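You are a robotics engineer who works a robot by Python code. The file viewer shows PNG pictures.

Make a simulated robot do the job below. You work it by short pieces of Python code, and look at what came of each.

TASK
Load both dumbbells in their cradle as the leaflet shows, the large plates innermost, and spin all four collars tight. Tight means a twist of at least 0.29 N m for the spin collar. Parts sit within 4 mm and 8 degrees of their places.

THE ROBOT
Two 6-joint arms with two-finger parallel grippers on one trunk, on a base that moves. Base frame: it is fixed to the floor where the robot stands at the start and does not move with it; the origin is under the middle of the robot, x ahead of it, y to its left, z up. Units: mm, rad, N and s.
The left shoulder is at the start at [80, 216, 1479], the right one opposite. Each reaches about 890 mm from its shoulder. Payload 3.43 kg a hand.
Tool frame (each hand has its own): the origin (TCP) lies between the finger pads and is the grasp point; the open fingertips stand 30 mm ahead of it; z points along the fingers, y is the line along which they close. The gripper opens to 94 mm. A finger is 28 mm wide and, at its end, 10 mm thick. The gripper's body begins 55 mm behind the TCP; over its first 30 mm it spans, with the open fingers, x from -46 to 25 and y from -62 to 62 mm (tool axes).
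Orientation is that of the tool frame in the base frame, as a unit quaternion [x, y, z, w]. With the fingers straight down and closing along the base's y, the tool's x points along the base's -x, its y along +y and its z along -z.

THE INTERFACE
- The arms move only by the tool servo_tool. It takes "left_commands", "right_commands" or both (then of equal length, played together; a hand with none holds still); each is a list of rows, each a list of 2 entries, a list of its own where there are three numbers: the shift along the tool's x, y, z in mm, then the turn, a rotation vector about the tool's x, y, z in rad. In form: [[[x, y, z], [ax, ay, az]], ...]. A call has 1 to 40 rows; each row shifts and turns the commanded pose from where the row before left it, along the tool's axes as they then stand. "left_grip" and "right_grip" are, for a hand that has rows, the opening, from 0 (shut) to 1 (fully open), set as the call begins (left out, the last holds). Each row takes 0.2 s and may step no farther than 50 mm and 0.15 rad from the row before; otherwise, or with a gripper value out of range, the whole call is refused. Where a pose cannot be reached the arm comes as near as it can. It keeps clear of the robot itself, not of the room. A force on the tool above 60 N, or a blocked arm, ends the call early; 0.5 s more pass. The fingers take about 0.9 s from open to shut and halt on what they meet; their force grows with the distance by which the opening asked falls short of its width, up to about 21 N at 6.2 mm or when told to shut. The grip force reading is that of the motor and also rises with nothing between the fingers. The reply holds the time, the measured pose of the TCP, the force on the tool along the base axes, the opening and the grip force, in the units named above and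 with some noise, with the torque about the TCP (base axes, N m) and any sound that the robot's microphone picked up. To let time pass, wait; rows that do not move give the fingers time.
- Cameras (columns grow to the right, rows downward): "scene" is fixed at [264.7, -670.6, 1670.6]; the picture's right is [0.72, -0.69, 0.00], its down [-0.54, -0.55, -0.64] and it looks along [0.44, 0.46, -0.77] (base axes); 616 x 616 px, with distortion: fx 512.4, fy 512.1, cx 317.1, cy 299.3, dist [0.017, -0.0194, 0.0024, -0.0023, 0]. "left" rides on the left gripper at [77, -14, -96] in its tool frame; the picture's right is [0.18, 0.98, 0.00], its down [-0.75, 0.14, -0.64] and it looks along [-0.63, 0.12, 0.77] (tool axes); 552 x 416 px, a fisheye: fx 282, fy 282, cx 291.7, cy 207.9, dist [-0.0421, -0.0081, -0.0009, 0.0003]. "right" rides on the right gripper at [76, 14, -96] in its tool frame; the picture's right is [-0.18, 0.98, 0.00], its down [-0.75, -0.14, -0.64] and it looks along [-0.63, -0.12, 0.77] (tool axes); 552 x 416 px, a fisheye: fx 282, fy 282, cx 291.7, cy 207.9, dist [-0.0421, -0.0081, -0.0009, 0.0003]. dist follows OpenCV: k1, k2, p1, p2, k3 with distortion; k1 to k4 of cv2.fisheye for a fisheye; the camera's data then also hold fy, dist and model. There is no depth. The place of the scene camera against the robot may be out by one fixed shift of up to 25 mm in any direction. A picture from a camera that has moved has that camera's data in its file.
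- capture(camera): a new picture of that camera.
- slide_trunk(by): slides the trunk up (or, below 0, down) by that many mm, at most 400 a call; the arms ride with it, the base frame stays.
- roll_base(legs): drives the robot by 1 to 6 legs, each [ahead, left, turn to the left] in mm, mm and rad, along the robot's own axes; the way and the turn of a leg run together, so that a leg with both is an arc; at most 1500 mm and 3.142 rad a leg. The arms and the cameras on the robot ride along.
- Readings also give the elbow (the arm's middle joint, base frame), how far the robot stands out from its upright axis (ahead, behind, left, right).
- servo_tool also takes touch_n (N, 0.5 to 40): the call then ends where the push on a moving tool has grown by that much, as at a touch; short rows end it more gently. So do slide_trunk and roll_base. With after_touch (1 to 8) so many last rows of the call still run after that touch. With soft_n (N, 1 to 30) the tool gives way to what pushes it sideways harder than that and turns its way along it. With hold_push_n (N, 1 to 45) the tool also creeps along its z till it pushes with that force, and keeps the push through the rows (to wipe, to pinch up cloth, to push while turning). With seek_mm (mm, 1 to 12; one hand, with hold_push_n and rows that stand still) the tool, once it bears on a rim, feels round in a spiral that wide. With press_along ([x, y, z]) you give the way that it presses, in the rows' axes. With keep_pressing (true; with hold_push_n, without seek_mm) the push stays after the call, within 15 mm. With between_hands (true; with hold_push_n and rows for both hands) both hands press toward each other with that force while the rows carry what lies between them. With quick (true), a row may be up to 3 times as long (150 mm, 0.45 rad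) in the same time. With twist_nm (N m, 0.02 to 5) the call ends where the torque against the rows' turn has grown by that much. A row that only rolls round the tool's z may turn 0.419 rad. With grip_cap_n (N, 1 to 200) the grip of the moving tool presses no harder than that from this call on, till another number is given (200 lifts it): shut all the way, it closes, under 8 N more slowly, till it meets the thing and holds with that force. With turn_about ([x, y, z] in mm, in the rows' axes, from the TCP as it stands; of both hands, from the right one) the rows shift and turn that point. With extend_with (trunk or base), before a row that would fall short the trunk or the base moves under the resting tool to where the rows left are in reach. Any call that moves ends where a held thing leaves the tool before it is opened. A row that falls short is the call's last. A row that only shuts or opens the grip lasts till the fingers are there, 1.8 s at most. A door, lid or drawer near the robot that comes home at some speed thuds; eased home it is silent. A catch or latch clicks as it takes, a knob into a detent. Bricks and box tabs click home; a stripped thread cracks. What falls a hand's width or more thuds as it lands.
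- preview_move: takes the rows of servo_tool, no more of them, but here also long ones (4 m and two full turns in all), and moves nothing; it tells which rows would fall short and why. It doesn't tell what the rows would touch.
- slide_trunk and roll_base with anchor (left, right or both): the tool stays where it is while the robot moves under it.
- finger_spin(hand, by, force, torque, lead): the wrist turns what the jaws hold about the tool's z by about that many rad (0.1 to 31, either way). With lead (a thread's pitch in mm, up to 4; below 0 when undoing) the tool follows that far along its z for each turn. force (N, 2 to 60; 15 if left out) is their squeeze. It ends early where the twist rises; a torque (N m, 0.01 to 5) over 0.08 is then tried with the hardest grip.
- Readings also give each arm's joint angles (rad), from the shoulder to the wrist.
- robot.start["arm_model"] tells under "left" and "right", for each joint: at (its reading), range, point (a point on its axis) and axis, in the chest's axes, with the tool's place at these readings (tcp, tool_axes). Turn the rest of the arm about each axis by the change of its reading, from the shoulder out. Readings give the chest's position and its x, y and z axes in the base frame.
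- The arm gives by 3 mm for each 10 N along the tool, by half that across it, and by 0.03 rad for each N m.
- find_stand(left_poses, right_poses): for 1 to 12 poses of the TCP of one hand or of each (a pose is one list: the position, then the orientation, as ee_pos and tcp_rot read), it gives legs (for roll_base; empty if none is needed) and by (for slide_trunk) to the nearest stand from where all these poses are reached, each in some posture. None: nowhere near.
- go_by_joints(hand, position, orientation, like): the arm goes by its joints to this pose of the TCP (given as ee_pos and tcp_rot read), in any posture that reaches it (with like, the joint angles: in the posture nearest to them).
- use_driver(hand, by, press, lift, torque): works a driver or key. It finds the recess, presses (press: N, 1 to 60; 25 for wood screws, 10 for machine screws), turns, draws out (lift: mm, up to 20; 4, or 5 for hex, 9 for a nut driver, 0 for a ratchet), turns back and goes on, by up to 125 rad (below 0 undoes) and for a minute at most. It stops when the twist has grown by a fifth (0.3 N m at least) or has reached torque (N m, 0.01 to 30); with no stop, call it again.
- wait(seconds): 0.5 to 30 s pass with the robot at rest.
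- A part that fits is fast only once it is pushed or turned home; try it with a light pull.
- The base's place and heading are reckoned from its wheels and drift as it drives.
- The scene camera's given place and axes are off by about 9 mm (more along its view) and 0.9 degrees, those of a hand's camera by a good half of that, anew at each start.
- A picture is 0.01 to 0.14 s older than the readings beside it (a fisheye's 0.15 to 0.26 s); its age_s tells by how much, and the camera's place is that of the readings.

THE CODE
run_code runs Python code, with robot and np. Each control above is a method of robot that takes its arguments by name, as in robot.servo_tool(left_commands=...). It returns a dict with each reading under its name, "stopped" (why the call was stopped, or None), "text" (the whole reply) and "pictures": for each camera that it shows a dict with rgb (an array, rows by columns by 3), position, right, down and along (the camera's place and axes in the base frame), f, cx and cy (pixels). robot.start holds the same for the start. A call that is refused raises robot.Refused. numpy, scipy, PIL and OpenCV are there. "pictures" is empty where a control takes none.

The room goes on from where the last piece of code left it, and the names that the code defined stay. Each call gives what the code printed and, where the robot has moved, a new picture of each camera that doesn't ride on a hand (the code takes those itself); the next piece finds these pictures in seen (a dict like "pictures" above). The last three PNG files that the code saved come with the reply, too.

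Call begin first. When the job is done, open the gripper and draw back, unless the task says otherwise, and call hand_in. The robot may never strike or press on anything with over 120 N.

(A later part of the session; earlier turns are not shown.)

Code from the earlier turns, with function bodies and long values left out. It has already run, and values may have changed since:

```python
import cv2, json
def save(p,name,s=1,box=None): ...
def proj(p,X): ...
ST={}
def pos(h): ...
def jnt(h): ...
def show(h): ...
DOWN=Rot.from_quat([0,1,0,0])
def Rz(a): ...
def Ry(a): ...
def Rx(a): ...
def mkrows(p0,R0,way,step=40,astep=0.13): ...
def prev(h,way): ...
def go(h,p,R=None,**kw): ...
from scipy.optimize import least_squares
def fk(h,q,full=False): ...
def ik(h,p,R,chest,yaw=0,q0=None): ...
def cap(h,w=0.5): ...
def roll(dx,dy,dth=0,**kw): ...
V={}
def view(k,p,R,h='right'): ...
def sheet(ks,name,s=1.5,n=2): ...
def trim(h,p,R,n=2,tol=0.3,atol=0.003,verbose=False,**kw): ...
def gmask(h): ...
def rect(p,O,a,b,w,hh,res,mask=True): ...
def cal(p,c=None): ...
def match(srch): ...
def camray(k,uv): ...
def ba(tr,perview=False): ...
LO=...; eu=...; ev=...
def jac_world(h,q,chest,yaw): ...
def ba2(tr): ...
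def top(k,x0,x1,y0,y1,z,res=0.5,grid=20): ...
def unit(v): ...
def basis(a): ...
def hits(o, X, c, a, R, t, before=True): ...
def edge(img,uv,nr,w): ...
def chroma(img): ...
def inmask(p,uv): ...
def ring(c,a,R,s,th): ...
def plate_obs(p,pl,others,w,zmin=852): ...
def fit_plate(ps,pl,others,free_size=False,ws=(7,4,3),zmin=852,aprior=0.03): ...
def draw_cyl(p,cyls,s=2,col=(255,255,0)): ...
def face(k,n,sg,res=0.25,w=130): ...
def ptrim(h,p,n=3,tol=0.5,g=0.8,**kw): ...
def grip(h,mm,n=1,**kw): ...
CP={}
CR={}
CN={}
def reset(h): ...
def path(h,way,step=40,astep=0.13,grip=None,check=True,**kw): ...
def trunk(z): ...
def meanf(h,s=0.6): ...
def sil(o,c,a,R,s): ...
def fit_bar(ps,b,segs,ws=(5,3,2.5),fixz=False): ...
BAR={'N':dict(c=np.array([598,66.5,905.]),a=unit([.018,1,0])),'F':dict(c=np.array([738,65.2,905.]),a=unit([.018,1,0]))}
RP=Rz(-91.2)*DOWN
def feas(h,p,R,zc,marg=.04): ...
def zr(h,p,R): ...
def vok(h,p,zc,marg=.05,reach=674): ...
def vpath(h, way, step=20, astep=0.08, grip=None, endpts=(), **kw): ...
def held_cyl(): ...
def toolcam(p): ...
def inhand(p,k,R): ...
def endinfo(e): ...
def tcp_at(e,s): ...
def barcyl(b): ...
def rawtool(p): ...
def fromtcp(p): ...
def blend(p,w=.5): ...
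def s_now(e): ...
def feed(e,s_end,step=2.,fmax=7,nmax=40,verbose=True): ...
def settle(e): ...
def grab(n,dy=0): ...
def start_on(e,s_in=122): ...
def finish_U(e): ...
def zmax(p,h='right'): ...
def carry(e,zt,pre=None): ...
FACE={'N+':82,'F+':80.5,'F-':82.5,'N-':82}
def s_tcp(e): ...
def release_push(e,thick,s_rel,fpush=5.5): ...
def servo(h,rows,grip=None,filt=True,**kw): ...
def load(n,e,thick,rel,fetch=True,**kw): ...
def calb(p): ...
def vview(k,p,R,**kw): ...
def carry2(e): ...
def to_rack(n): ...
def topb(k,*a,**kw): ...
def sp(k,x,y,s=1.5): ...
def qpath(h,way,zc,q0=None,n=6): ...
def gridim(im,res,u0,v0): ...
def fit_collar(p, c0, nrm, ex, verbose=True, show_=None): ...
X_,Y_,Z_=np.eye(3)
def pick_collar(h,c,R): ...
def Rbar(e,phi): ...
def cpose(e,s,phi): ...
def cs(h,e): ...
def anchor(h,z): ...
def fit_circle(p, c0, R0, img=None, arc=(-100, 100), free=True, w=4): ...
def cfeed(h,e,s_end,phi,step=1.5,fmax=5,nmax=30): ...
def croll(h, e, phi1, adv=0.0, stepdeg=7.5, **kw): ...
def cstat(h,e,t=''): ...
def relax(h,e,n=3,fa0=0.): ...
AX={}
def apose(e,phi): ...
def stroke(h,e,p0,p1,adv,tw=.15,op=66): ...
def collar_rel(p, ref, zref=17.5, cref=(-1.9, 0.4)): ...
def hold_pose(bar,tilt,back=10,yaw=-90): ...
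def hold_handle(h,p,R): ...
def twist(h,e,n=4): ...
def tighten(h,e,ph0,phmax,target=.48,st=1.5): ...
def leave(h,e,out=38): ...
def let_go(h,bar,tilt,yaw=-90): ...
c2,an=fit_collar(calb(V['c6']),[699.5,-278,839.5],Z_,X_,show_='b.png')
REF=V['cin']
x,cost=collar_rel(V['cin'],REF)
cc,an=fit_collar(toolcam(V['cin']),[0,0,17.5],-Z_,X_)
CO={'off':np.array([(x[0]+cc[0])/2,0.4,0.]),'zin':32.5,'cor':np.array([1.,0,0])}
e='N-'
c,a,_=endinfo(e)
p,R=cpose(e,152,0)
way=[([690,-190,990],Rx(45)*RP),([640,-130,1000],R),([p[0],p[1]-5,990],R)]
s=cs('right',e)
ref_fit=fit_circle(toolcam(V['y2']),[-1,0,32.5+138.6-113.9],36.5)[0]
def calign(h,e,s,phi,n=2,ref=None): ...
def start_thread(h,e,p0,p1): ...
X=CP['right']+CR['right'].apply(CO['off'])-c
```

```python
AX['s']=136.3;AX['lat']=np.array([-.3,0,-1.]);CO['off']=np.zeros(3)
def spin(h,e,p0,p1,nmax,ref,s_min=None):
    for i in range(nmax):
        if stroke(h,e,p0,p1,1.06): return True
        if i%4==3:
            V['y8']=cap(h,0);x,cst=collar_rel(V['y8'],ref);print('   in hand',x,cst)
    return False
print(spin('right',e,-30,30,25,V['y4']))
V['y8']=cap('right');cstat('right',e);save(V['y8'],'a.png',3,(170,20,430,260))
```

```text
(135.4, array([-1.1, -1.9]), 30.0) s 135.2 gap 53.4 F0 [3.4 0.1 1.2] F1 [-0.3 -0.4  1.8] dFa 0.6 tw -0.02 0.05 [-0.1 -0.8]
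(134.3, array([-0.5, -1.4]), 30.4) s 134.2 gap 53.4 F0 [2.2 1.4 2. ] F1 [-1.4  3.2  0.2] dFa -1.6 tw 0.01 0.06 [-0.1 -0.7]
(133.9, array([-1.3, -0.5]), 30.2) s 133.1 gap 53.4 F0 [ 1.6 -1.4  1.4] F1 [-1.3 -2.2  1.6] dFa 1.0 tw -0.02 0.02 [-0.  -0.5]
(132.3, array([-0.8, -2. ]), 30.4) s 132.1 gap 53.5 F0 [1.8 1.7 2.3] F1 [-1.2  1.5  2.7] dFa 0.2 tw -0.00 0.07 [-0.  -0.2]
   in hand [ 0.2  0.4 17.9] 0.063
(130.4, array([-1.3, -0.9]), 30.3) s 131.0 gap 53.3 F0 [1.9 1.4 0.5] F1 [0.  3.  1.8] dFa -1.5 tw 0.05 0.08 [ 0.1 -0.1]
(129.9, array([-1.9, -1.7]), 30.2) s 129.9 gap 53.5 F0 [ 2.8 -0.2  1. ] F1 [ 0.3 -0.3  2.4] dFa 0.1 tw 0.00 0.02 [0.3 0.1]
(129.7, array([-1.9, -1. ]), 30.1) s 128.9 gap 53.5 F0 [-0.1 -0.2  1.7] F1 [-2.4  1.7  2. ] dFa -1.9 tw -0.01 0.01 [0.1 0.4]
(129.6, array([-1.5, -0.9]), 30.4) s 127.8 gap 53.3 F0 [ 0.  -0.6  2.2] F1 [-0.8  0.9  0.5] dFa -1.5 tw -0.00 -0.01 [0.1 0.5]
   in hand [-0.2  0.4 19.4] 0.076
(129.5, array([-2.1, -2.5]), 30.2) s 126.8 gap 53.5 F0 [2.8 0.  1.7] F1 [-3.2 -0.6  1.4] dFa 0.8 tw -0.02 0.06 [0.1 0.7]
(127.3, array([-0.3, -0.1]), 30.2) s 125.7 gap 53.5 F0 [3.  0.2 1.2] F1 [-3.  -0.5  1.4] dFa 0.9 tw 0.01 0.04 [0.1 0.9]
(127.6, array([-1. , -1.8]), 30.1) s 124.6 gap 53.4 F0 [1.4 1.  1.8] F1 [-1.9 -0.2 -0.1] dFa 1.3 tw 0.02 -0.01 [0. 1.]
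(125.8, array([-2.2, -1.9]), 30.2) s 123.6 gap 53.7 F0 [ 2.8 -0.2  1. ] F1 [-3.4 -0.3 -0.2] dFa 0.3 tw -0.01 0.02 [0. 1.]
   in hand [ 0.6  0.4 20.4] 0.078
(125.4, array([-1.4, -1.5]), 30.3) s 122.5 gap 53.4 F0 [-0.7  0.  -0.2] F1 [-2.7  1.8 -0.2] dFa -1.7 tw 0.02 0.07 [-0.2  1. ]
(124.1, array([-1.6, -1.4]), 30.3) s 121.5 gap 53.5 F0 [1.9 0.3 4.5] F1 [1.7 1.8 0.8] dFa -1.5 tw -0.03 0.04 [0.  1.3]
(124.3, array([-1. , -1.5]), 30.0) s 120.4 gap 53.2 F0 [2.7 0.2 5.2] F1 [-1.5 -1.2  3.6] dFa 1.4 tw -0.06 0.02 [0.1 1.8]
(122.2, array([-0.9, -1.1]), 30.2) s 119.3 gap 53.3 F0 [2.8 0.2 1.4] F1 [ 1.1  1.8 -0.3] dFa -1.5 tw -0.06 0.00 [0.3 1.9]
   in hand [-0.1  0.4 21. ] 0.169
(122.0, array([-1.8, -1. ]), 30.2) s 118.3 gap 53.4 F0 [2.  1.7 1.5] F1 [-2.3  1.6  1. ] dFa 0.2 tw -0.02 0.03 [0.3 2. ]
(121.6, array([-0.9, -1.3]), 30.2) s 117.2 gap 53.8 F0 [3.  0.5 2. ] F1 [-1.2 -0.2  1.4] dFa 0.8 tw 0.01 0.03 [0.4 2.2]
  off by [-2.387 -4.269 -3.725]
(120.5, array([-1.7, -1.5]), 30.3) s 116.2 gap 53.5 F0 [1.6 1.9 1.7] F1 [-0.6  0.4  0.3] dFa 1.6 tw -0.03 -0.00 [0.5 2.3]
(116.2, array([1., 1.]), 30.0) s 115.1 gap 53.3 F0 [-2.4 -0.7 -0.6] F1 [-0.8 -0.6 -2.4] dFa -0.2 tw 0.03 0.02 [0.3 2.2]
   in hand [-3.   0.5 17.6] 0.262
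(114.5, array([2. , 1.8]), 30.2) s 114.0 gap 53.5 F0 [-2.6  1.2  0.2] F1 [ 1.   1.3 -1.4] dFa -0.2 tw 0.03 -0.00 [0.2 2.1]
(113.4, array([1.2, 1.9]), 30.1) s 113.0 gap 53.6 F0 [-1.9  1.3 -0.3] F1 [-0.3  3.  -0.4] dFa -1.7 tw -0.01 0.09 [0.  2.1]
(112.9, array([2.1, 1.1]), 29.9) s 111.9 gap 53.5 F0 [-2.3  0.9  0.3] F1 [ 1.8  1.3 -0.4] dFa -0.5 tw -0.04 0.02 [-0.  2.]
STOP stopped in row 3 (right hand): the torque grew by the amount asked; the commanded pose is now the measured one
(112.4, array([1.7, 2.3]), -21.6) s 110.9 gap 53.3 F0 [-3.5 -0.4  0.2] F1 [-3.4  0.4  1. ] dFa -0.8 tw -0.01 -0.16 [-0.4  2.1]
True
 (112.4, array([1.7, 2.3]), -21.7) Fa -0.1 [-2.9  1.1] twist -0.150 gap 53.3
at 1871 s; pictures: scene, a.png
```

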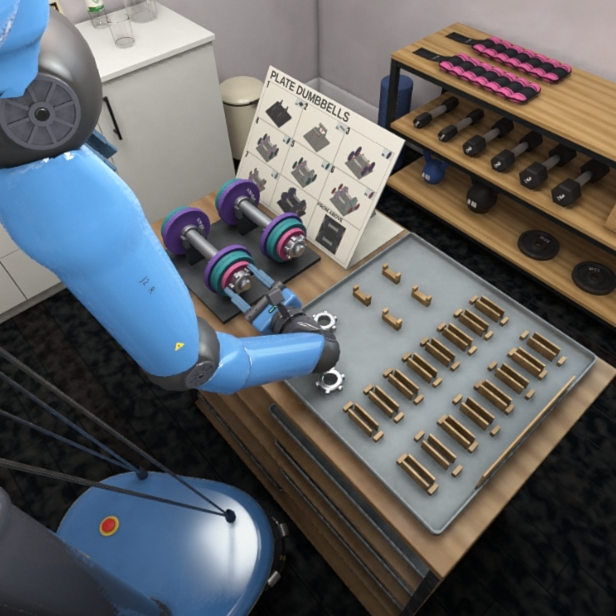

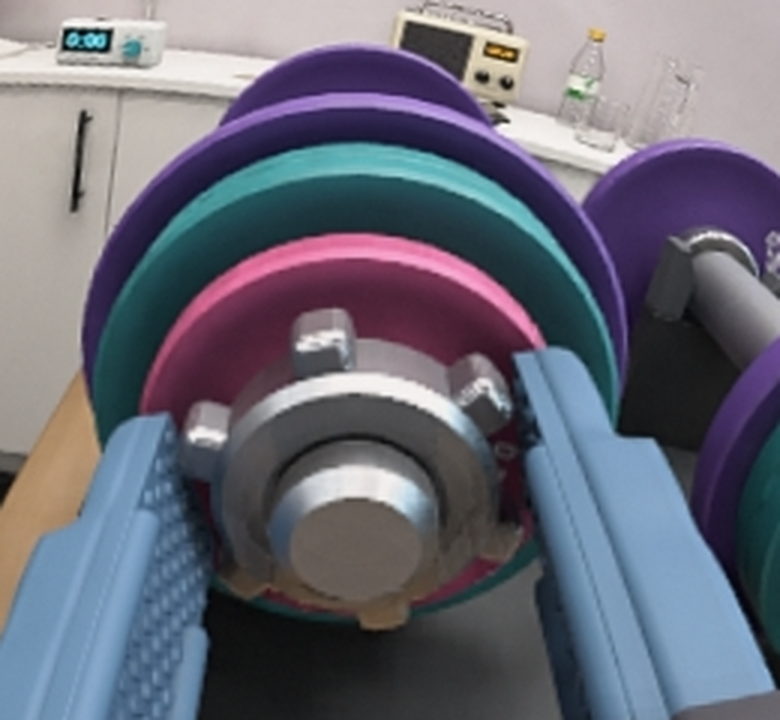

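```python
grip('right',66);show('right');reset('left')
p,R=hold_pose('N',25);p2,_=hold_pose('N',25,110);p1,_=hold_pose('N',25,55)
way=[([540,130,1040],Ry(-30)*Rz(-75)*DOWN),(p2,R),(p1,R)]
prev('left',way+[(p,R)])
path('left',way,step=25,astep=.1,grip=52/94);show('left')
CN['left']=1;go('left',p1-R.apply([0,0,3]),R);go('left',p1,R)
V['hl']=cap('left');save(draw_cyl(calb(V['hl']),barcyl(BAR['N']),1.5),'c.png')
hold_handle('left',p+R.apply(Y_)*.5,R)
AX['s']=112.8;AX['lat']=np.array([0.,0,.3]);CN['right']=1
ph=cs('right',e)[2]
for ds in(2,1,0):
    pp,RR=apose(e,ph);go('right',pp+a*ds,RR,check=False)
grip('right',0);cstat('right',e)
V['t0']=cap('right',0)
print(tighten('right',e,ph,30))
V['t1']=cap('right',0)
save(np.hstack([V[k]['rgb'][20:260,170:430] for k in('t0','t1')]),'a.png',3)
```

```text
t=1871.3 right p [597.5 -78.4 903.2] z [ 0.021  1.    -0.002] y [ 0.926 -0.018  0.377] F [-0.2  0.5  1.2] M [ 0.   -0.01 -0.02] gap 66.6 gf 0.0 stop None
every row is in reach
t=1874.8 left p [575.9  66.3 952.9] z [ 0.424 -0.01  -0.906] y [ 0.905 -0.024  0.424] F [ 0.  -0.2  0.1] M [ 0.   -0.01 -0.01] gap 52.1 gf 0.0 stop None
t=1880.0 left p [594.2  64.9 910.8] z [ 0.421 -0.008 -0.907] y [ 0.907 -0.018  0.421] F [-4.5  0.   0. ] M [-0.01  0.01  0.14] gap 28.3 gf 20.8 stop None
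[-3.31 -0.3   0.28]
[-3.52  0.01  0.  ]
[-2.45 -1.56  0.62]
 (114.8, array([1.3, 0.6]), -22.3) Fa -0.6 [0.4 0.5] twist -0.167 gap 54.0
phi -22.4 meas -22.3 twist -0.159 other 0.038 [0.2 0.9 0.1]
phi -20.9 meas -21.1 twist 0.062 other -0.057 [ 2.8 -0.8  1.4]
phi -19.4 meas -20.0 twist 0.170 other -0.096 [ 1.2 -2.   3.8]
phi -17.9 meas -18.9 twist 0.342 other -0.243 [ 1.6 -1.2  3.2]
phi -16.4 meas -17.4 twist 0.452 other -0.252 [ 1.9 -1.9  3.2]
phi -14.9 meas -16.0 twist 0.446 other -0.219 [ 1.9 -0.7  4. ]
phi -13.4 meas -14.5 twist 0.538 other -0.239 [4.  0.7 2.7]
(True, -13.399999999999999)
at 1900 s; pictures: scene, c.png, a.png
```

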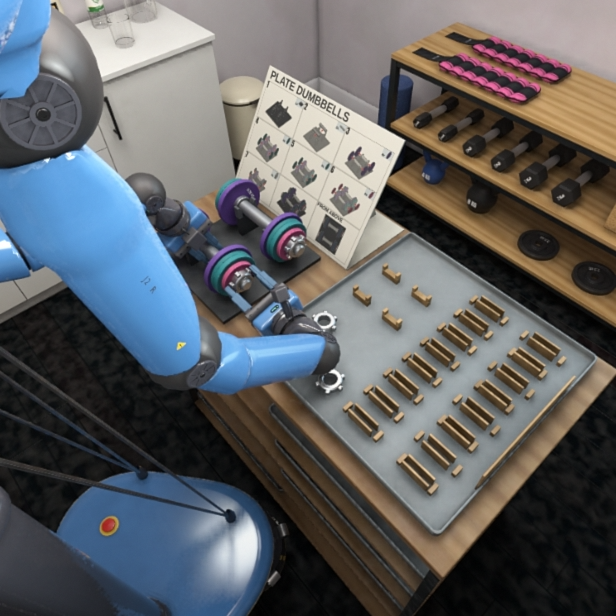

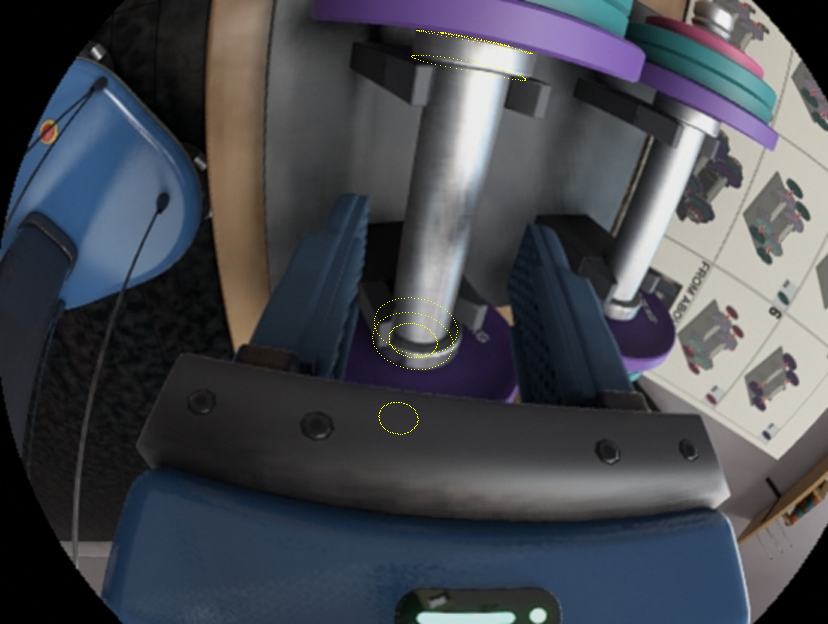

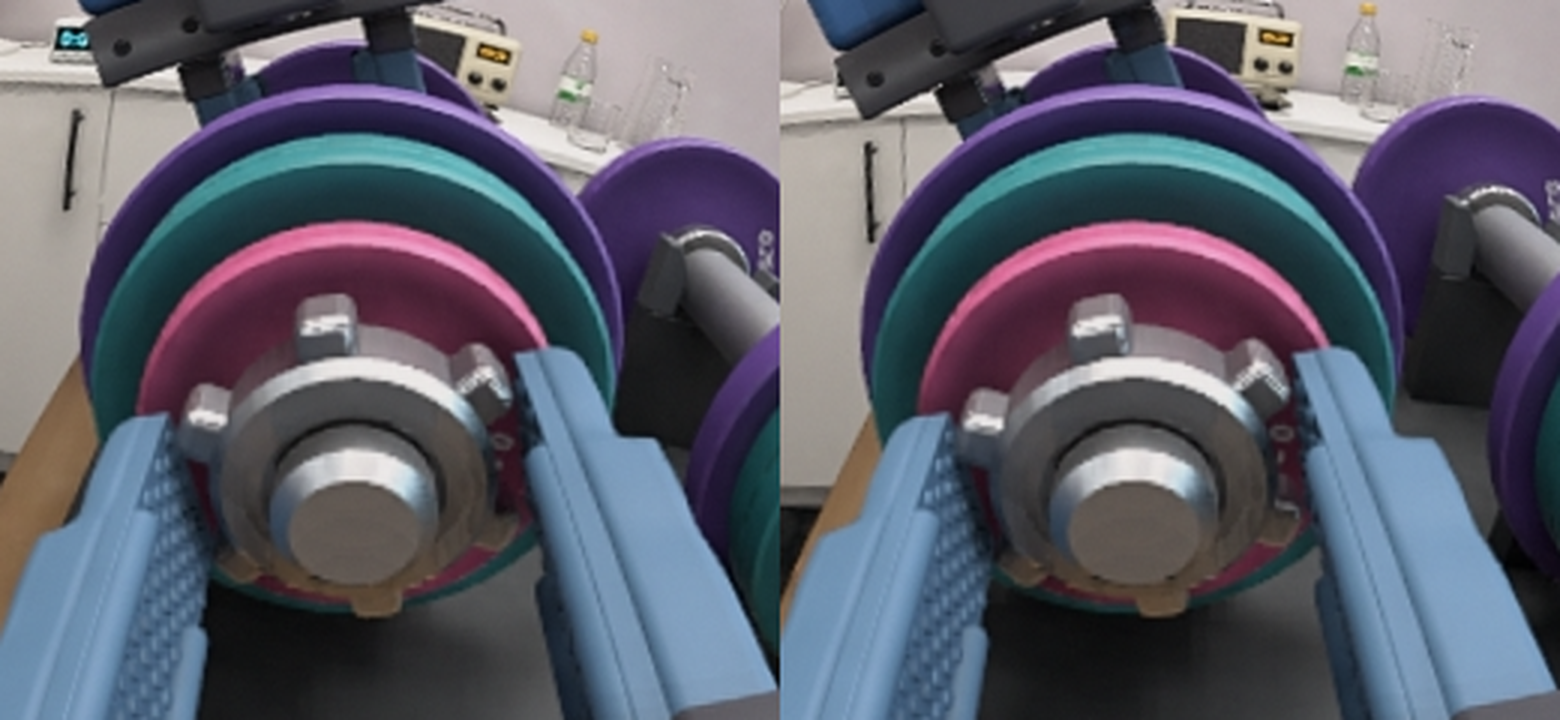

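```python
leave('right',e);let_go('left','N',25)
save(V['left'+e],'a.png',1.5)
path('left',[([520,130,1050],Ry(-30)*Rz(-60)*DOWN),([470,330,1060],Rz(20)*Ry(-25)*DOWN)],step=30,astep=.12)
path('right',[([640,-130,1020],Rbar(e,0)),([690,-190,1040],Rx(45)*RP),([720,-220,1060],Rz(10)*Ry(-25)*DOWN)],step=25,astep=.1)
show('left');show('right');print(ST['chest position'])
roll(-70,0)
roll(0,0,-ST['robot x, y, heading'][2])
print(pos('left'),pos('right'),ST['stands out'])
```

```text
t=1920.8 left p [ 471.2  330.5 1060.5] z [ 0.393  0.143 -0.908] y [-0.343  0.939 -0.001] F [-0.5 -0.8  0.8] M [ 0.02  0.02 -0.04] gap 52.2 gf 0.1 stop None
t=1920.8 right p [ 719.7 -218.1 1058.6] z [ 0.408  0.071 -0.91 ] y [-0.173  0.985 -0.001] F [-0.5 -0.1  0.3] M [-0.02 -0.03  0.  ] gap 67.3 gf 0.1 stop None
[136.0, -152.5, 1495.0]
base [67.9, -150.7, 0.657] None
base [67.0, -154.6, -0.021] None
[ 630.2   13.5 1058.3] [ 478.  -569.3 1059.9] [595.0, 399.0, 332.0, 459.0]
at 1925 s; pictures: scene, a.png
```

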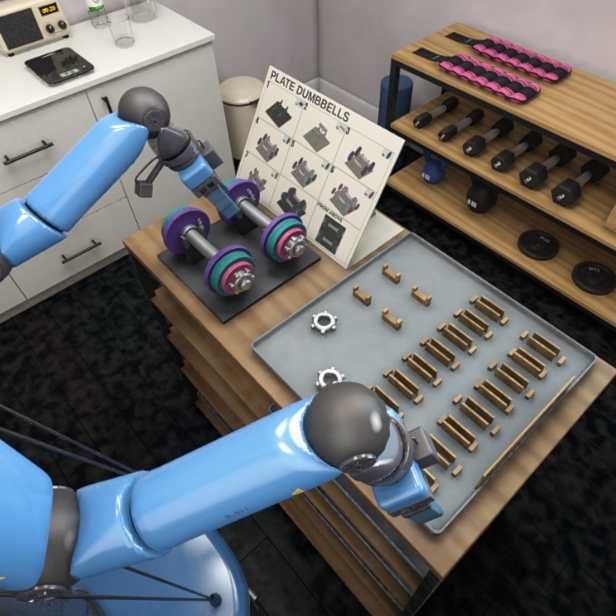

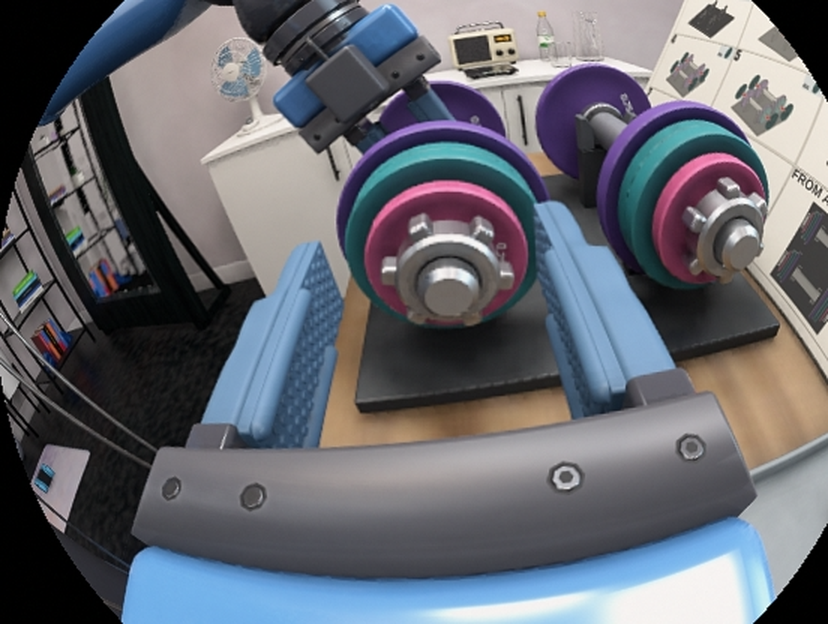

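```python
roll(88,125);reset('left');reset('right')
go('right',[370,-520,1030],Rz(-45)*Ry(-15)*DOWN,step=30);show('right')
grip('left',94)
view('n1',[740,120,1040],Rz(-20)*Ry(-35)*DOWN,'left')
view('n2',[760,30,1050],Rz(10)*Ry(-40)*DOWN,'left')
view('n3',[730,-30,1040],Rz(20)*Ry(-25)*DOWN,'left')
def leaf_obs(p,srch,T=None):
    out=[];hw=15
    O,a_,b_=(LO,eu,-ev) if T is None else (T(LO),T(LO+eu)-T(LO),T(LO-ev)-T(LO))
    im,m=rect(p,O,a_,b_,420,295,1.0);G=np.pad(cv2.GaussianBlur(cv2.cvtColor(im,cv2.COLOR_RGB2GRAY).astype(np.float32),(0,0),1.),srch,mode='edge')
    for rk in('L7','L6','j','n','L12','i'):
        ri,rm=rect(calb(V[rk]),LO,eu,-ev,420,295,1.0);Gr=cv2.GaussianBlur(cv2.cvtColor(ri,cv2.COLOR_RGB2GRAY).astype(np.float32),(0,0),1.)
        for y in range(22,275,24):
            for x in range(22,400,24):
                if not(rm[y-hw:y+hw+1,x-hw:x+hw+1].all() and m[y-hw:y+hw+1,x-hw:x+hw+1].all()):continue
                Tm=Gr[y-hw:y+hw+1,x-hw:x+hw+1];gy,gx=np.gradient(Tm)
                if np.linalg.eigvalsh([[np.mean(gx*gx),np.mean(gx*gy)],[np.mean(gx*gy),np.mean(gy*gy)]])[0]<12:continue
                cc=cv2.matchTemplate(G[y-hw:y+hw+1+2*srch,x-hw:x+hw+1+2*srch],Tm,cv2.TM_CCOEFF_NORMED);j,i=np.unravel_index(cc.argmax(),cc.shape)
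                if cc[j,i]<.93 or not(0<i<2*srch and 0<j<2*srch):continue
                dx=i-srch+.5*(cc[j,i-1]-cc[j,i+1])/(cc[j,i-1]-2*cc[j,i]+cc[j,i+1]);dy=j-srch+.5*(cc[j-1,i]-cc[j+1,i])/(cc[j-1,i]-2*cc[j,i]+cc[j+1,i])
                out.append(np.r_[LO+eu*x-ev*y,proj(p,O+a_*(x+dx)+b_*(y+dy))[0]])
    return np.array(out)
PV=np.array([700,65,0.])
def mkT(x): return lambda X: Rz(x[3]).apply(np.array(X)-PV)+PV+x[:3]
xr=np.zeros(4)
for srch in(20,5):
    ob=[(calb(V[k]),leaf_obs(calb(V[k]),srch,mkT(xr))) for k in('n1','n2','n3')]
    s=least_squares(lambda x:np.r_[np.concatenate([(proj(p,mkT(x)(o[:,:3]))-o[:,3:]).ravel() for p,o in ob]),x[2]*5],xr,loss='soft_l1');xr=s.x;print(xr,len(s.fun),np.median(np.abs(s.fun)))
T=mkT(xr)
BAR0={k:dict(v) for k,v in BAR.items()}
for k in BAR: BAR[k]=dict(c=T(BAR0[k]['c']),a=Rz(xr[3]).apply(BAR0[k]['a']))
print(BAR)
view('n4',[690,170,1020],DOWN,'left')
def allcyl():
    out=[]
    for b in BAR.values():
        for sg in(-1,1):
            for s,R,t in[(76,55.5,6),(92.3,47.5,10.3),(107.4,36.5,4.7),(125,12,12.5)]: out.append(dict(c=b['c']+b['a']*s*sg-[0,0,1.2*(R>20)],a=b['a'],R=R,t=t))
    return out
save(draw_cyl(calb(V['n4']),allcyl(),2),'a.png')
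```

```text
base [154.7, -25.4, -0.019] None
t=1928.9 right p [ 370.7 -521.4 1029.5] z [ 0.188 -0.179 -0.966] y [0.706 0.708 0.006] F [-0.7  0.1 -0.1] M [ 0.   -0.02  0.  ] gap 67.3 gf 0.1 stop None
n1 [-0.1 -1.8  1.7] [ 0.059 -0.114  0.216] [153.0, -25.5, 1494.3]
n2 [-0.8  1.5 -0.9] [-0.088 -0.043 -0.021] [153.0, -25.6, 1494.3]
n3 [-0.9  1.  -1.2] [-0.038 -0.228  0.038] [153.0, -25.5, 1494.3]
[ 1.926 -4.973 -0.402 -0.713] 1345 0.43347737059127667
[ 1.973 -5.03  -0.444 -0.688] 1327 0.42174025519170755
{'N': {'c': array([601.198,  62.681, 901.556]), 'a': array([0.037, 0.999, 0.   ])}, 'F': {'c': array([740.172,  59.711, 901.556]), 'a': array([0.033, 0.999, 0.   ])}}
n4 [0.9 1.3 0. ] [-0.115 -0.115 -0.115] [155.4, -24.0, 1495.2]
at 1938 s; pictures: scene, a.png
```

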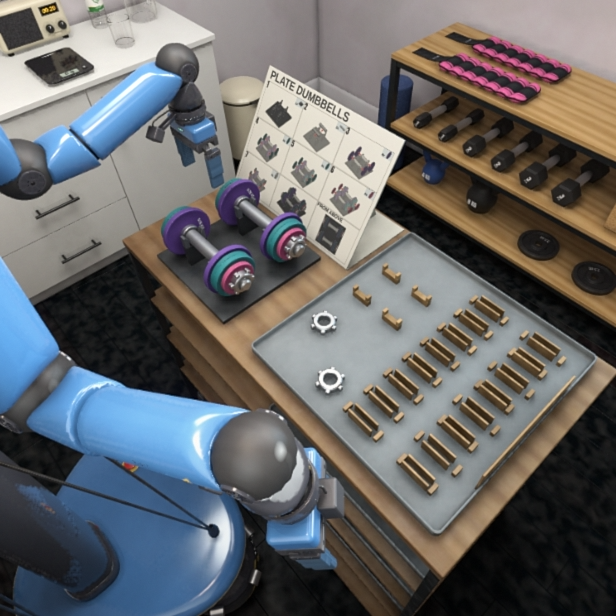

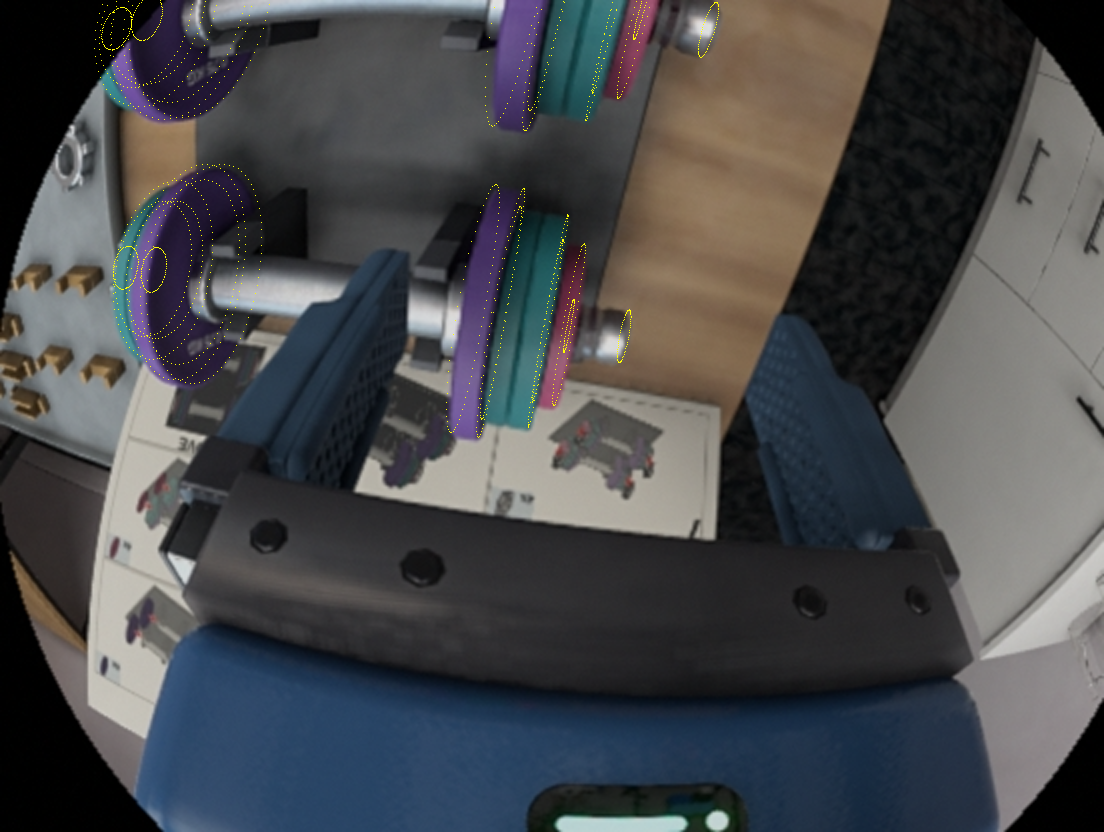

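```python
c1=T([678.5,-204,839.5]);print(c1)
RC1=Rz(100)*DOWN
vpath('left',[([680,-120,1010],Rz(60)*DOWN),([*c1[:2],970],RC1),([*c1[:2],905],RC1)],step=25,astep=.12,grip=66/94,endpts=[[*c1[:2],853],[*c1[:2],960]]);show('left');print(ST['chest position'],jnt('left'),pos('right'))
CN['left']=1
for d in(2,0): go('left',[*c1[:2],905+d],RC1,check=False)
V['c7']=cap('left');c1m,an=fit_collar(calb(V['c7']),c1,Z_,X_,show_='b.png');save(V['c7'],'a.png',1.5)
```

```text
[ 677.243 -208.752  839.056]
t=1946.6 left p [ 677.3 -207.9  907.1] z [ 0.005  0.003 -1.   ] y [-0.985 -0.172 -0.006] F [0.1 0.3 0.5] M [0.03 0.   0.01] gap 65.9 gf 0.1 stop None
[154.8, -25.4, 1344.7] [-0.719  0.744  0.     0.965 -0.005 -1.707  2.48 ] [ 372.7 -522.5  880.4]
collar [ 678.994 -209.35   839.056] R 13.49 lobes -19.3 res 0.27
at 1948 s; pictures: scene, b.png, a.png
```

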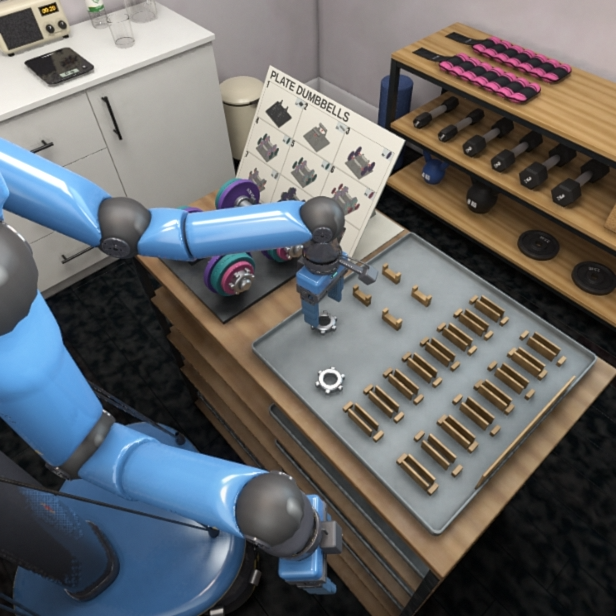

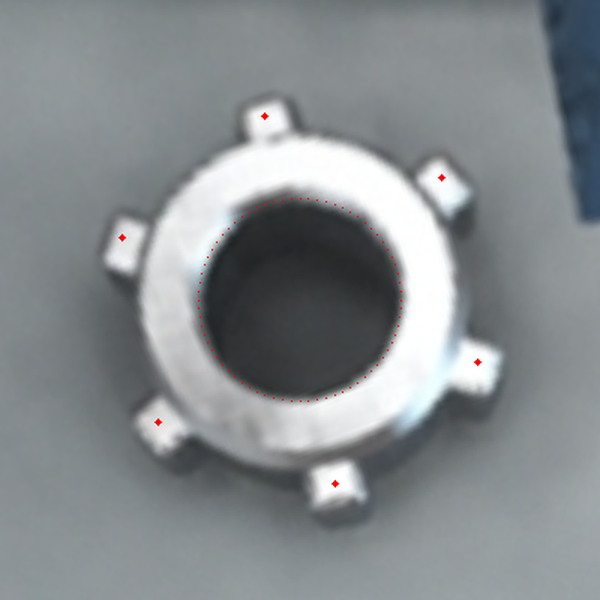

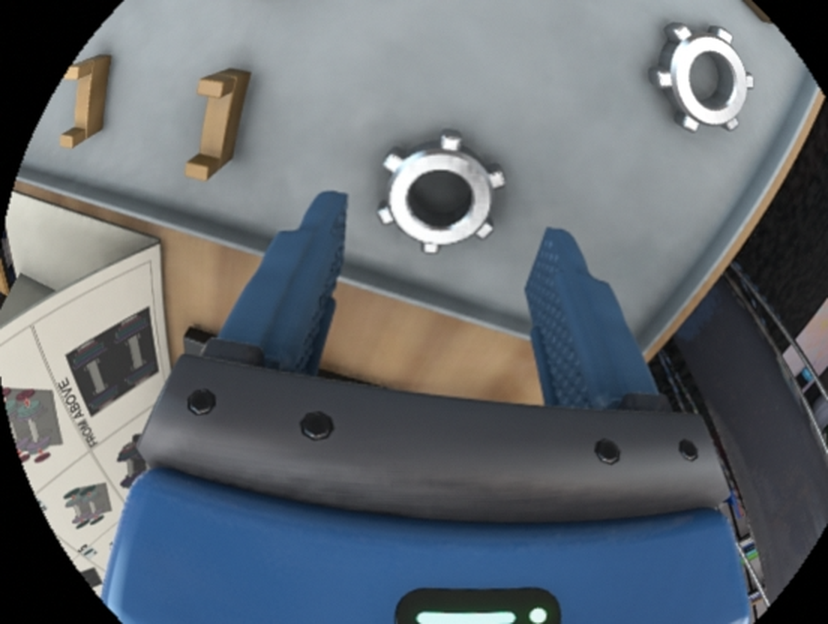

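```python
pick_collar('left',(c1m*2+c1)/3+[0,.4,0],Rz(100.7)*DOWN)
REFL=V['cin']
print(collar_rel(V['cin'],V['y4']),collar_rel(V['cin'],REF))
cc,an=fit_collar(toolcam(V['cin']),[0,0,17.5],-Z_,X_,show_='b.png')
```

```text
tool-frame STOPPED stopped in row 11 (left hand): the force on the tool changed by as much as was asked; the commanded pose now lies on the row's line, as far along as the tool got
floor at TCP z 854.9 [-0.53  0.21  1.26]
[ 0.13 -0.29  0.04] [ 678.9 -208.1  857.1]
t=1956.8 left p [ 679.2 -208.1  857.4] z [-0.     0.003 -1.   ] y [-0.983 -0.183 -0.   ] F [-0.3 -0.6  0.7] M [-0.02 -0.02  0.01] gap 53.5 gf 21.0 stop None
[-0.02  0.46  0.73]
[ 0.18  0.01 -1.35] 53.5
(array([ 0.1,  1.4, 20.3]), np.float64(0.346)) (array([-0.7,  1.4, 20.6]), np.float64(0.29))
collar [ 0.984  1.165 17.5  ] R 13.83 lobes 0.6 res 0.16
at 1960 s; pictures: scene, b.png
```

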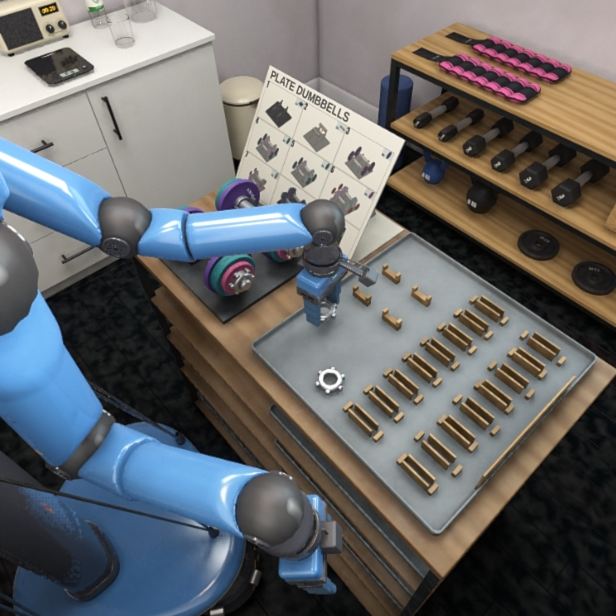

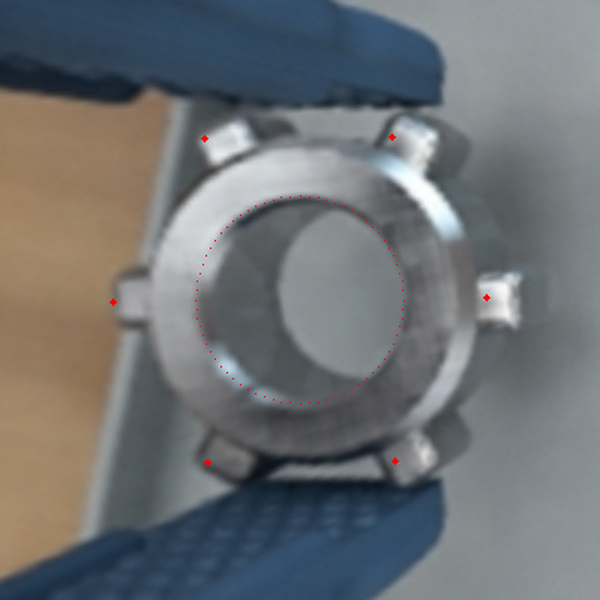

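```python
CO={'off':np.array([.3,0,0.]),'zin':32.5,'cor':np.zeros(3)}
e='F+';c,a,_=endinfo(e);p,R=cpose(e,152,0);print(p)
RL90=Rz(90)*DOWN
vpath('left',[([680,-205,1010],None),([720,60,1015],RL90),([740,200,1010],RL90)],step=25,astep=.1)
print(ST['chest position'])
qpath('left',[(CP['left'],CR['left']),([745,245,1000],Rx(-45)*RL90),([p[0],p[1]+5,985],R),(p,R),cpose(e,112,-30),cpose(e,112,30)],1265)
qpath('left',[(CP['left'],CR['left']),([745,245,1000],Rx(-45)*RL90),([p[0],p[1]+5,985],R)],1380)
```

```text
[746.261 244.111 901.256]
[154.8, -24.2, 1494.8]
[ 739.292  207.667 1008.958] [ 0.13  0.51  1.82  0.22 -2.01  1.62] err 82.5 elbow [448. 212. 968.]
[ 740.433  215.133 1007.167] [ 0.2   0.53  1.78  0.42 -2.01  1.67] err 77.7 elbow [449. 229. 971.]
[ 741.575  222.6   1005.375] [ 0.26  0.54  1.72  0.59 -2.01  1.71] err 71.2 elbow [451. 243. 974.]
[ 742.717  230.067 1003.583] [ 0.32  0.56  1.66  0.74 -2.01  1.74] err 63.5 elbow [452. 256. 977.]
[ 743.858  237.533 1001.792] [ 0.37  0.57  1.6   0.88 -2.01  1.76] err 55.4 elbow [453. 268. 981.]
[ 745.  245. 1000.] [ 0.41  0.59  1.52  1.   -2.01  1.76] err 47.3 elbow [453. 278. 984.]
[745.21  245.685 997.5  ] [ 0.43  0.6   1.45  1.11 -2.01  1.77] err 39.2 elbow [453. 285. 986.]
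[745.42 246.37 995.  ] [ 0.45  0.61  1.38  1.22 -2.01  1.76] err 31.7 elbow [453. 290. 988.]
[745.631 247.055 992.5  ] [ 0.47  0.61  1.3   1.32 -2.01  1.75] err 25.2 elbow [453. 294. 990.]
[745.841 247.741 990.   ] [ 0.48  0.62  1.21  1.42 -2.01  1.73] err 20.1 elbow [454. 298. 992.]
[746.051 248.426 987.5  ] [ 0.49  0.63  1.11  1.52 -2.01  1.7 ] err 16.8 elbow [455. 301. 994.]
[746.261 249.111 985.   ] [ 0.49  0.64  1.01  1.61 -2.01  1.66] err 15.3 elbow [457. 302. 996.]
[746.261 248.278 971.043] [ 0.49  0.64  0.97  1.59 -2.01  1.61] err 15.3 elbow [458. 302. 997.]
[746.261 247.444 957.085] [ 0.49  0.65  0.91  1.56 -2.01  1.56] err 15.0 elbow [459. 303. 998.]
[746.261 246.611 943.128] [ 0.49  0.66  0.85  1.54 -2.01  1.5 ] err 14.5 elbow [ 462.  304. 1001.]
[746.261 245.778 929.17 ] [ 0.49  0.68  0.77  1.5  -2.01  1.43] err 13.6 elbow [ 467.  306. 1006.]
[746.261 244.944 915.213] [ 0.49  0.71  0.66  1.47 -2.01  1.35] err 12.0 elbow [ 475.  309. 1015.]
[746.261 244.111 901.256] [ 0.49  0.99  0.04  1.3  -1.99  0.97] err 0.0 elbow [ 527.  335. 1097.]
[746.016 237.449 901.262] [ 0.47  0.99  0.03  1.3  -1.99  1.05] err 1.8 elbow [ 529.  332. 1097.]
[745.771 230.787 901.269] [ 0.46  0.99  0.03  1.31 -1.99  1.14] err 3.7 elbow [ 530.  329. 1096.]
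[745.526 224.124 901.276] [ 0.45  0.98  0.03  1.31 -1.98  1.23] err 5.6 elbow [ 531.  325. 1095.]
[745.281 217.462 901.282] [ 0.44  0.98  0.03  1.32 -1.98  1.32] err 7.4 elbow [ 532.  322. 1094.]
[745.036 210.8   901.289] [ 0.43  0.98  0.03  1.33 -1.97  1.4 ] err 9.2 elbow [ 533.  318. 1093.]
[744.791 204.138 901.296] [ 0.42  0.98  0.03  1.33 -1.97  1.49] err 11.0 elbow [ 534.  314. 1093.]
[744.841 204.136 901.296] [ 0.42  0.98  0.03  1.33 -1.97  1.32] err 10.9 elbow [ 534.  314. 1093.]
[744.891 204.134 901.296] [ 0.42  0.98  0.03  1.33 -1.97  1.14] err 10.9 elbow [ 534.  314. 1093.]
[744.941 204.133 901.296] [ 0.42  0.98  0.03  1.33 -1.97  0.97] err 10.9 elbow [ 534.  314. 1093.]
[744.991 204.131 901.296] [ 0.42  0.98  0.03  1.33 -1.97  0.79] err 10.8 elbow [ 534.  314. 1093.]
[745.041 204.129 901.296] [ 0.42  0.98  0.03  1.33 -1.97  0.62] err 10.8 elbow [ 534.  314. 1093.]
[745.091 204.128 901.296] [ 0.42  0.98  0.03  1.33 -1.97  0.44] err 10.8 elbow [ 534.  314. 1093.]
[ 739.292  207.667 1008.958] [ 0.11  0.48  1.61  0.16 -2.01  1.56] err 22.5 elbow [ 437.  208. 1075.]
[ 740.433  215.133 1007.167] [ 0.18  0.49  1.57  0.31 -2.01  1.56] err 19.7 elbow [ 439.  222. 1078.]
[ 741.575  222.6   1005.375] [ 0.24  0.5   1.52  0.45 -2.01  1.56] err 16.2 elbow [ 441.  235. 1081.]
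[ 742.717  230.067 1003.583] [ 0.3   0.52  1.45  0.59 -2.01  1.55] err 12.2 elbow [ 443.  248. 1085.]
[ 743.858  237.533 1001.792] [ 0.35  0.54  1.36  0.71 -2.01  1.53] err 8.0 elbow [ 446.  261. 1089.]
[ 745.  245. 1000.] [ 0.4   0.57  1.26  0.82 -2.01  1.5 ] err 4.1 elbow [ 450.  273. 1095.]
[746.261 249.111 985.   ] [ 0.5   0.87  0.22  1.31 -1.98  1.03] err 11.9 elbow [ 506.  329. 1175.]
at 1969 s; pictures: scene
```

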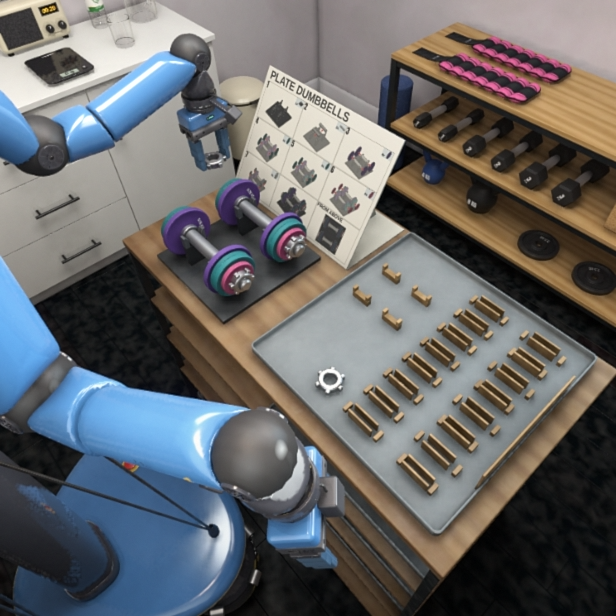

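```python
def register(ks):
    global xr,T
    for srch in(20,5):
        ob=[(calb(V[k]),leaf_obs(calb(V[k]),srch,mkT(xr))) for k in ks];ob=[(p,o) for p,o in ob if len(o)]
        s=least_squares(lambda x:np.r_[np.concatenate([(proj(p,mkT(x)(o[:,:3]))-o[:,3:]).ravel() for p,o in ob]),x[2]*5],xr,loss='soft_l1');xr=s.x;print(xr,len(s.fun),np.median(np.abs(s.fun)))
    T=mkT(xr)
    for k in BAR: BAR[k]=dict(c=T(BAR0[k]['c']),a=Rz(xr[3]).apply(BAR0[k]['a']))
    print(BAR)
go('left',[720,100,1040],Ry(-25)*DOWN,step=25,astep=.1)
roll(0,150);reset('left');reset('right')
view('n1',[740,150,1045],Rz(-20)*Ry(-35)*DOWN,'left')
view('n2',[750,60,1050],Rz(10)*Ry(-35)*DOWN,'left')
view('n3',[740,100,1040],Rz(-10)*Ry(-20)*DOWN,'left')
register(['n1','n2','n3'])
c,a,_=endinfo(e);p,R=cpose(e,152,0);print(p)
qpath('left',[([780,230,1010],RL90),([760,245,1000],Rx(-45)*RL90),([p[0],p[1]+5,985],R)],1400)
qpath('left',[([p[0],p[1]+5,985],R),(p,R),cpose(e,112,-30),cpose(e,112,30)],1300,q0=[.2,.6,0,1,1.5,-1.7,1.5])
```

```text
base [159.4, 125.4, -0.02] None
n1 [ 0.4  3.1 -1.1] [-0.186  0.186  0.013] [156.5, 125.9, 1493.9]
n2 [-0.5  1.  -0.9] [-0.113 -0.171 -0.058] [155.9, 127.0, 1494.5]
n3 [ 1.3 -0.3 -0.9] [-0.114  0.007  0.076] [155.9, 126.5, 1495.5]
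[ 4.21  -4.97  -0.087 -0.385] 689 0.4002784502906138
[ 4.311 -5.076 -0.134 -0.361] 655 0.3900963286929482
{'N': {'c': array([603.522,  62.059, 901.866]), 'a': array([0.031, 1.   , 0.   ])}, 'F': {'c': array([742.511,  59.883, 901.866]), 'a': array([0.027, 1.   , 0.   ])}}
[747.547 244.314 901.566]
[ 760.  245. 1000.] [ 0.11  0.5   1.32  0.81 -1.82  1.69] err 0.0 elbow [ 445.  360. 1100.]
[747.547 249.314 985.   ] [ 0.23  0.62  0.61  1.49 -1.8   1.22] err 0.0 elbow [ 473.  393. 1126.]
[747.547 244.314 901.566] [ 0.22  0.57  0.75  1.51 -1.8   1.32] err 0.0 elbow [ 461.  388. 1015.]
[746.306 204.333 901.606] [ 0.15  0.53  0.82  1.54 -1.73  1.87] err 0.0 elbow [ 452.  369. 1007.]
[746.605 204.325 901.606] [ 0.15  0.53  0.82  1.54 -1.73  0.82] err 0.0 elbow [ 453.  369. 1007.]
at 1980 s; pictures: scene
```

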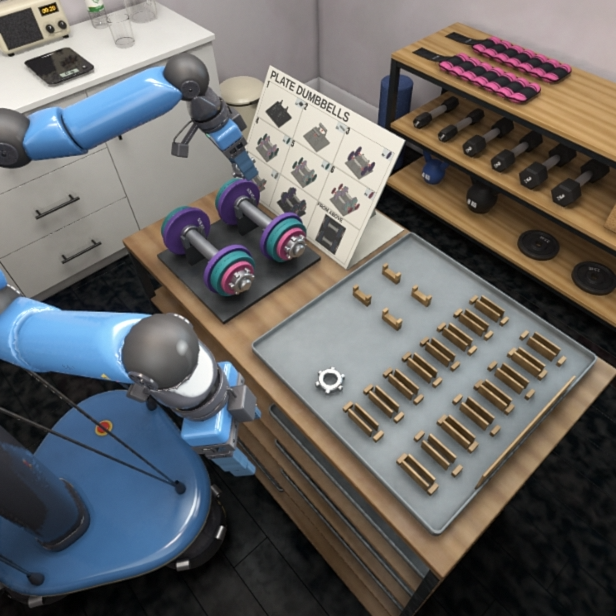

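```python
path('left',[([750,180,1030],Rz(45)*Ry(-10)*DOWN),([770,235,1010],Rx(-15)*RL90)],step=25,astep=.1)
anchor('left',1400)
path('left',[([760,245,1000],Rx(-45)*RL90),([p[0],p[1]+5,985],R)],step=20,astep=.08)
anchor('left',1300);show('left');print(pos('right'))
go('left',p+[0,0,35],R,step=10,touch_n=4);go('left',p,R,step=5,touch_n=4);show('left');s=cs('left',e);print(s)
V['y']=cap('left');save(V['y'],'a.png',2);print(collar_rel(V['y'],REFL,17.5,(.5,1.2)))
print(fit_circle(toolcam(V['y']),[0,0,32.5+s[0]-FACE[e]],36.5),CO)
```

```text
t=1992.1 left p [747.5 247.6 984.1] z [-0.028 -1.     0.   ] y [-1.     0.028  0.   ] F [-0.9  0.1 -0.7] M [0.03 0.04 0.01] gap 53.5 gf 21.3 stop None
[ 373.9 -369.1  837.6]
t=1996.4 left p [747.6 244.  900.3] z [-0.025 -1.     0.001] y [-1.     0.025 -0.001] F [-0.8 -0.1 -2.4] M [ 0.02  0.02 -0.01] gap 53.5 gf 20.0 stop None
(151.7, array([ 0.1, -1.2]), 0.1)
(array([ 0.8,  1.2, 17.1]), np.float64(0.316))
(array([ 2.814,  0.313, 72.856]), np.float64(37.091283909458106), np.float64(0.15115908881409146)) {'off': array([0.3, 0. , 0. ]), 'zin': 32.5, 'cor': array([0., 0., 0.])}
at 1997 s; pictures: scene, a.png
```

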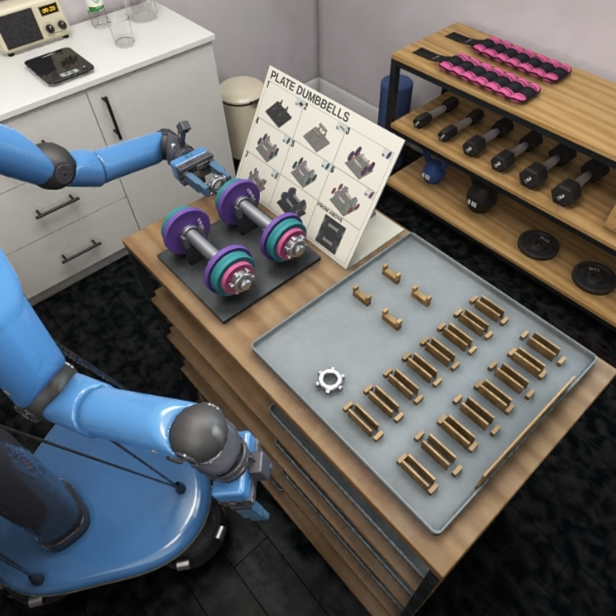

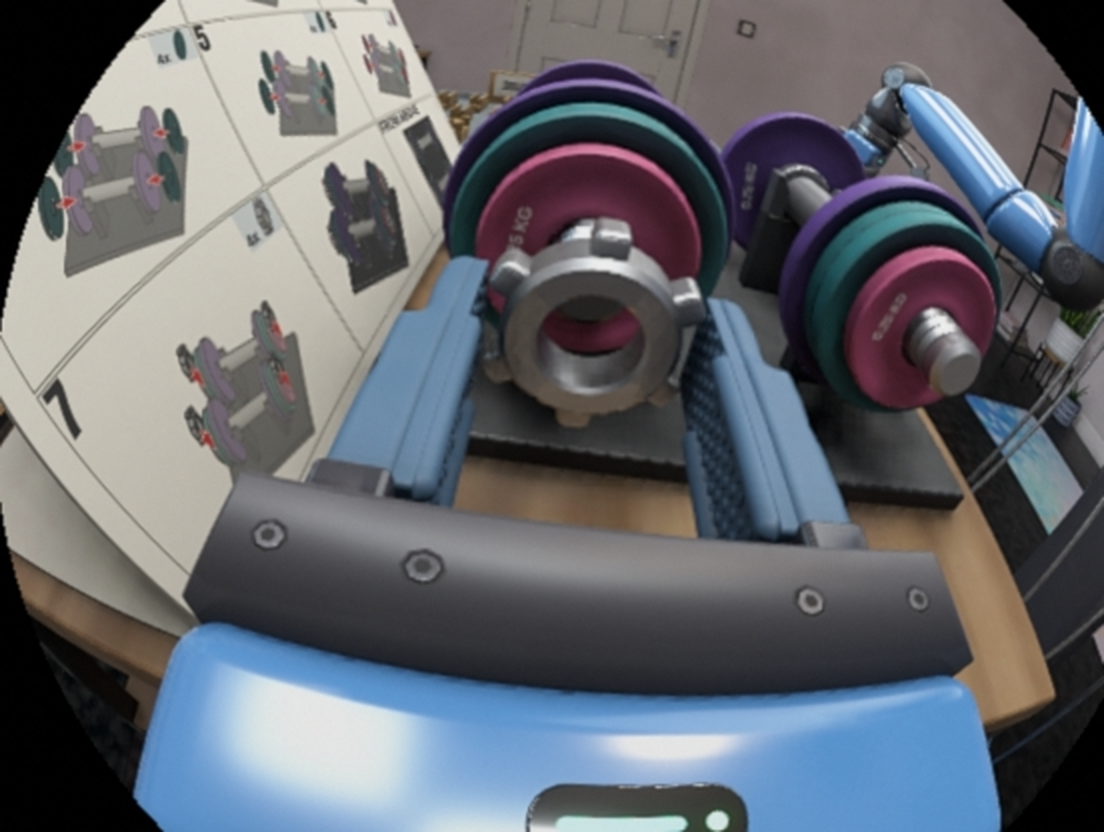

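```python
CN['left']=2
calign('left',e,145,0,2,ref=np.array([2.6,.9]))
go('left',*cpose(e,145,-30),check=False)
go('left',*cpose(e,143,-30),check=False)
print(cfeed('left',e,130,-30,fmax=4.5),CO['cor'])
V['y2c']=cap('left');save(V['y2c'],'a.png',3,(170,20,430,260))
```

```text
align (145.1, array([-1.1,  1.1]), 0.1) [-0.812 -1.285]
align (147.5, array([0.6, 0.7]), 0.1) [-0.89   0.365]
cor [ 0.625 -0.017 -0.843]
(143.8, array([-0.4, -0.5]), -29.9) Fa 0.0 [-0.2 -0.4] [0.07 0.02 0.01]
(142.5, array([ 0.8, -0.9]), -29.9) Fa -0.3 [ 0.  -0.5] [ 0.02  0.01 -0.03]
(140.1, array([ 0.5, -1. ]), -29.9) Fa 0.1 [-0.  -0.4] [0.02 0.04 0.  ]
(138.6, array([ 1.6, -0.7]), -29.9) Fa -0.2 [ 0.2 -0.3] [ 0.07  0.01 -0.05]
(137.4, array([ 0.8, -0.9]), -29.9) Fa 0.2 [-1.4 -1.3] [ 0.07  0.04 -0.02]
(137.4, array([ 0.7, -0.8]), -29.9) Fa 2.8 [ 2.4 -2.2] [ 0.1  -0.01 -0.09]
(137.4, array([ 0.7, -0.9]), -29.7) Fa 3.9 [0.3 0.5] [ 0.07  0.02 -0.06]
(137.4, array([ 0.8, -0.9]), -30.0) Fa 5.0 [-1.7  0.5] [ 0.12  0.04 -0.06]
False [ 0.927 -0.017 -1.887]
at 2010 s; pictures: scene, a.png
```

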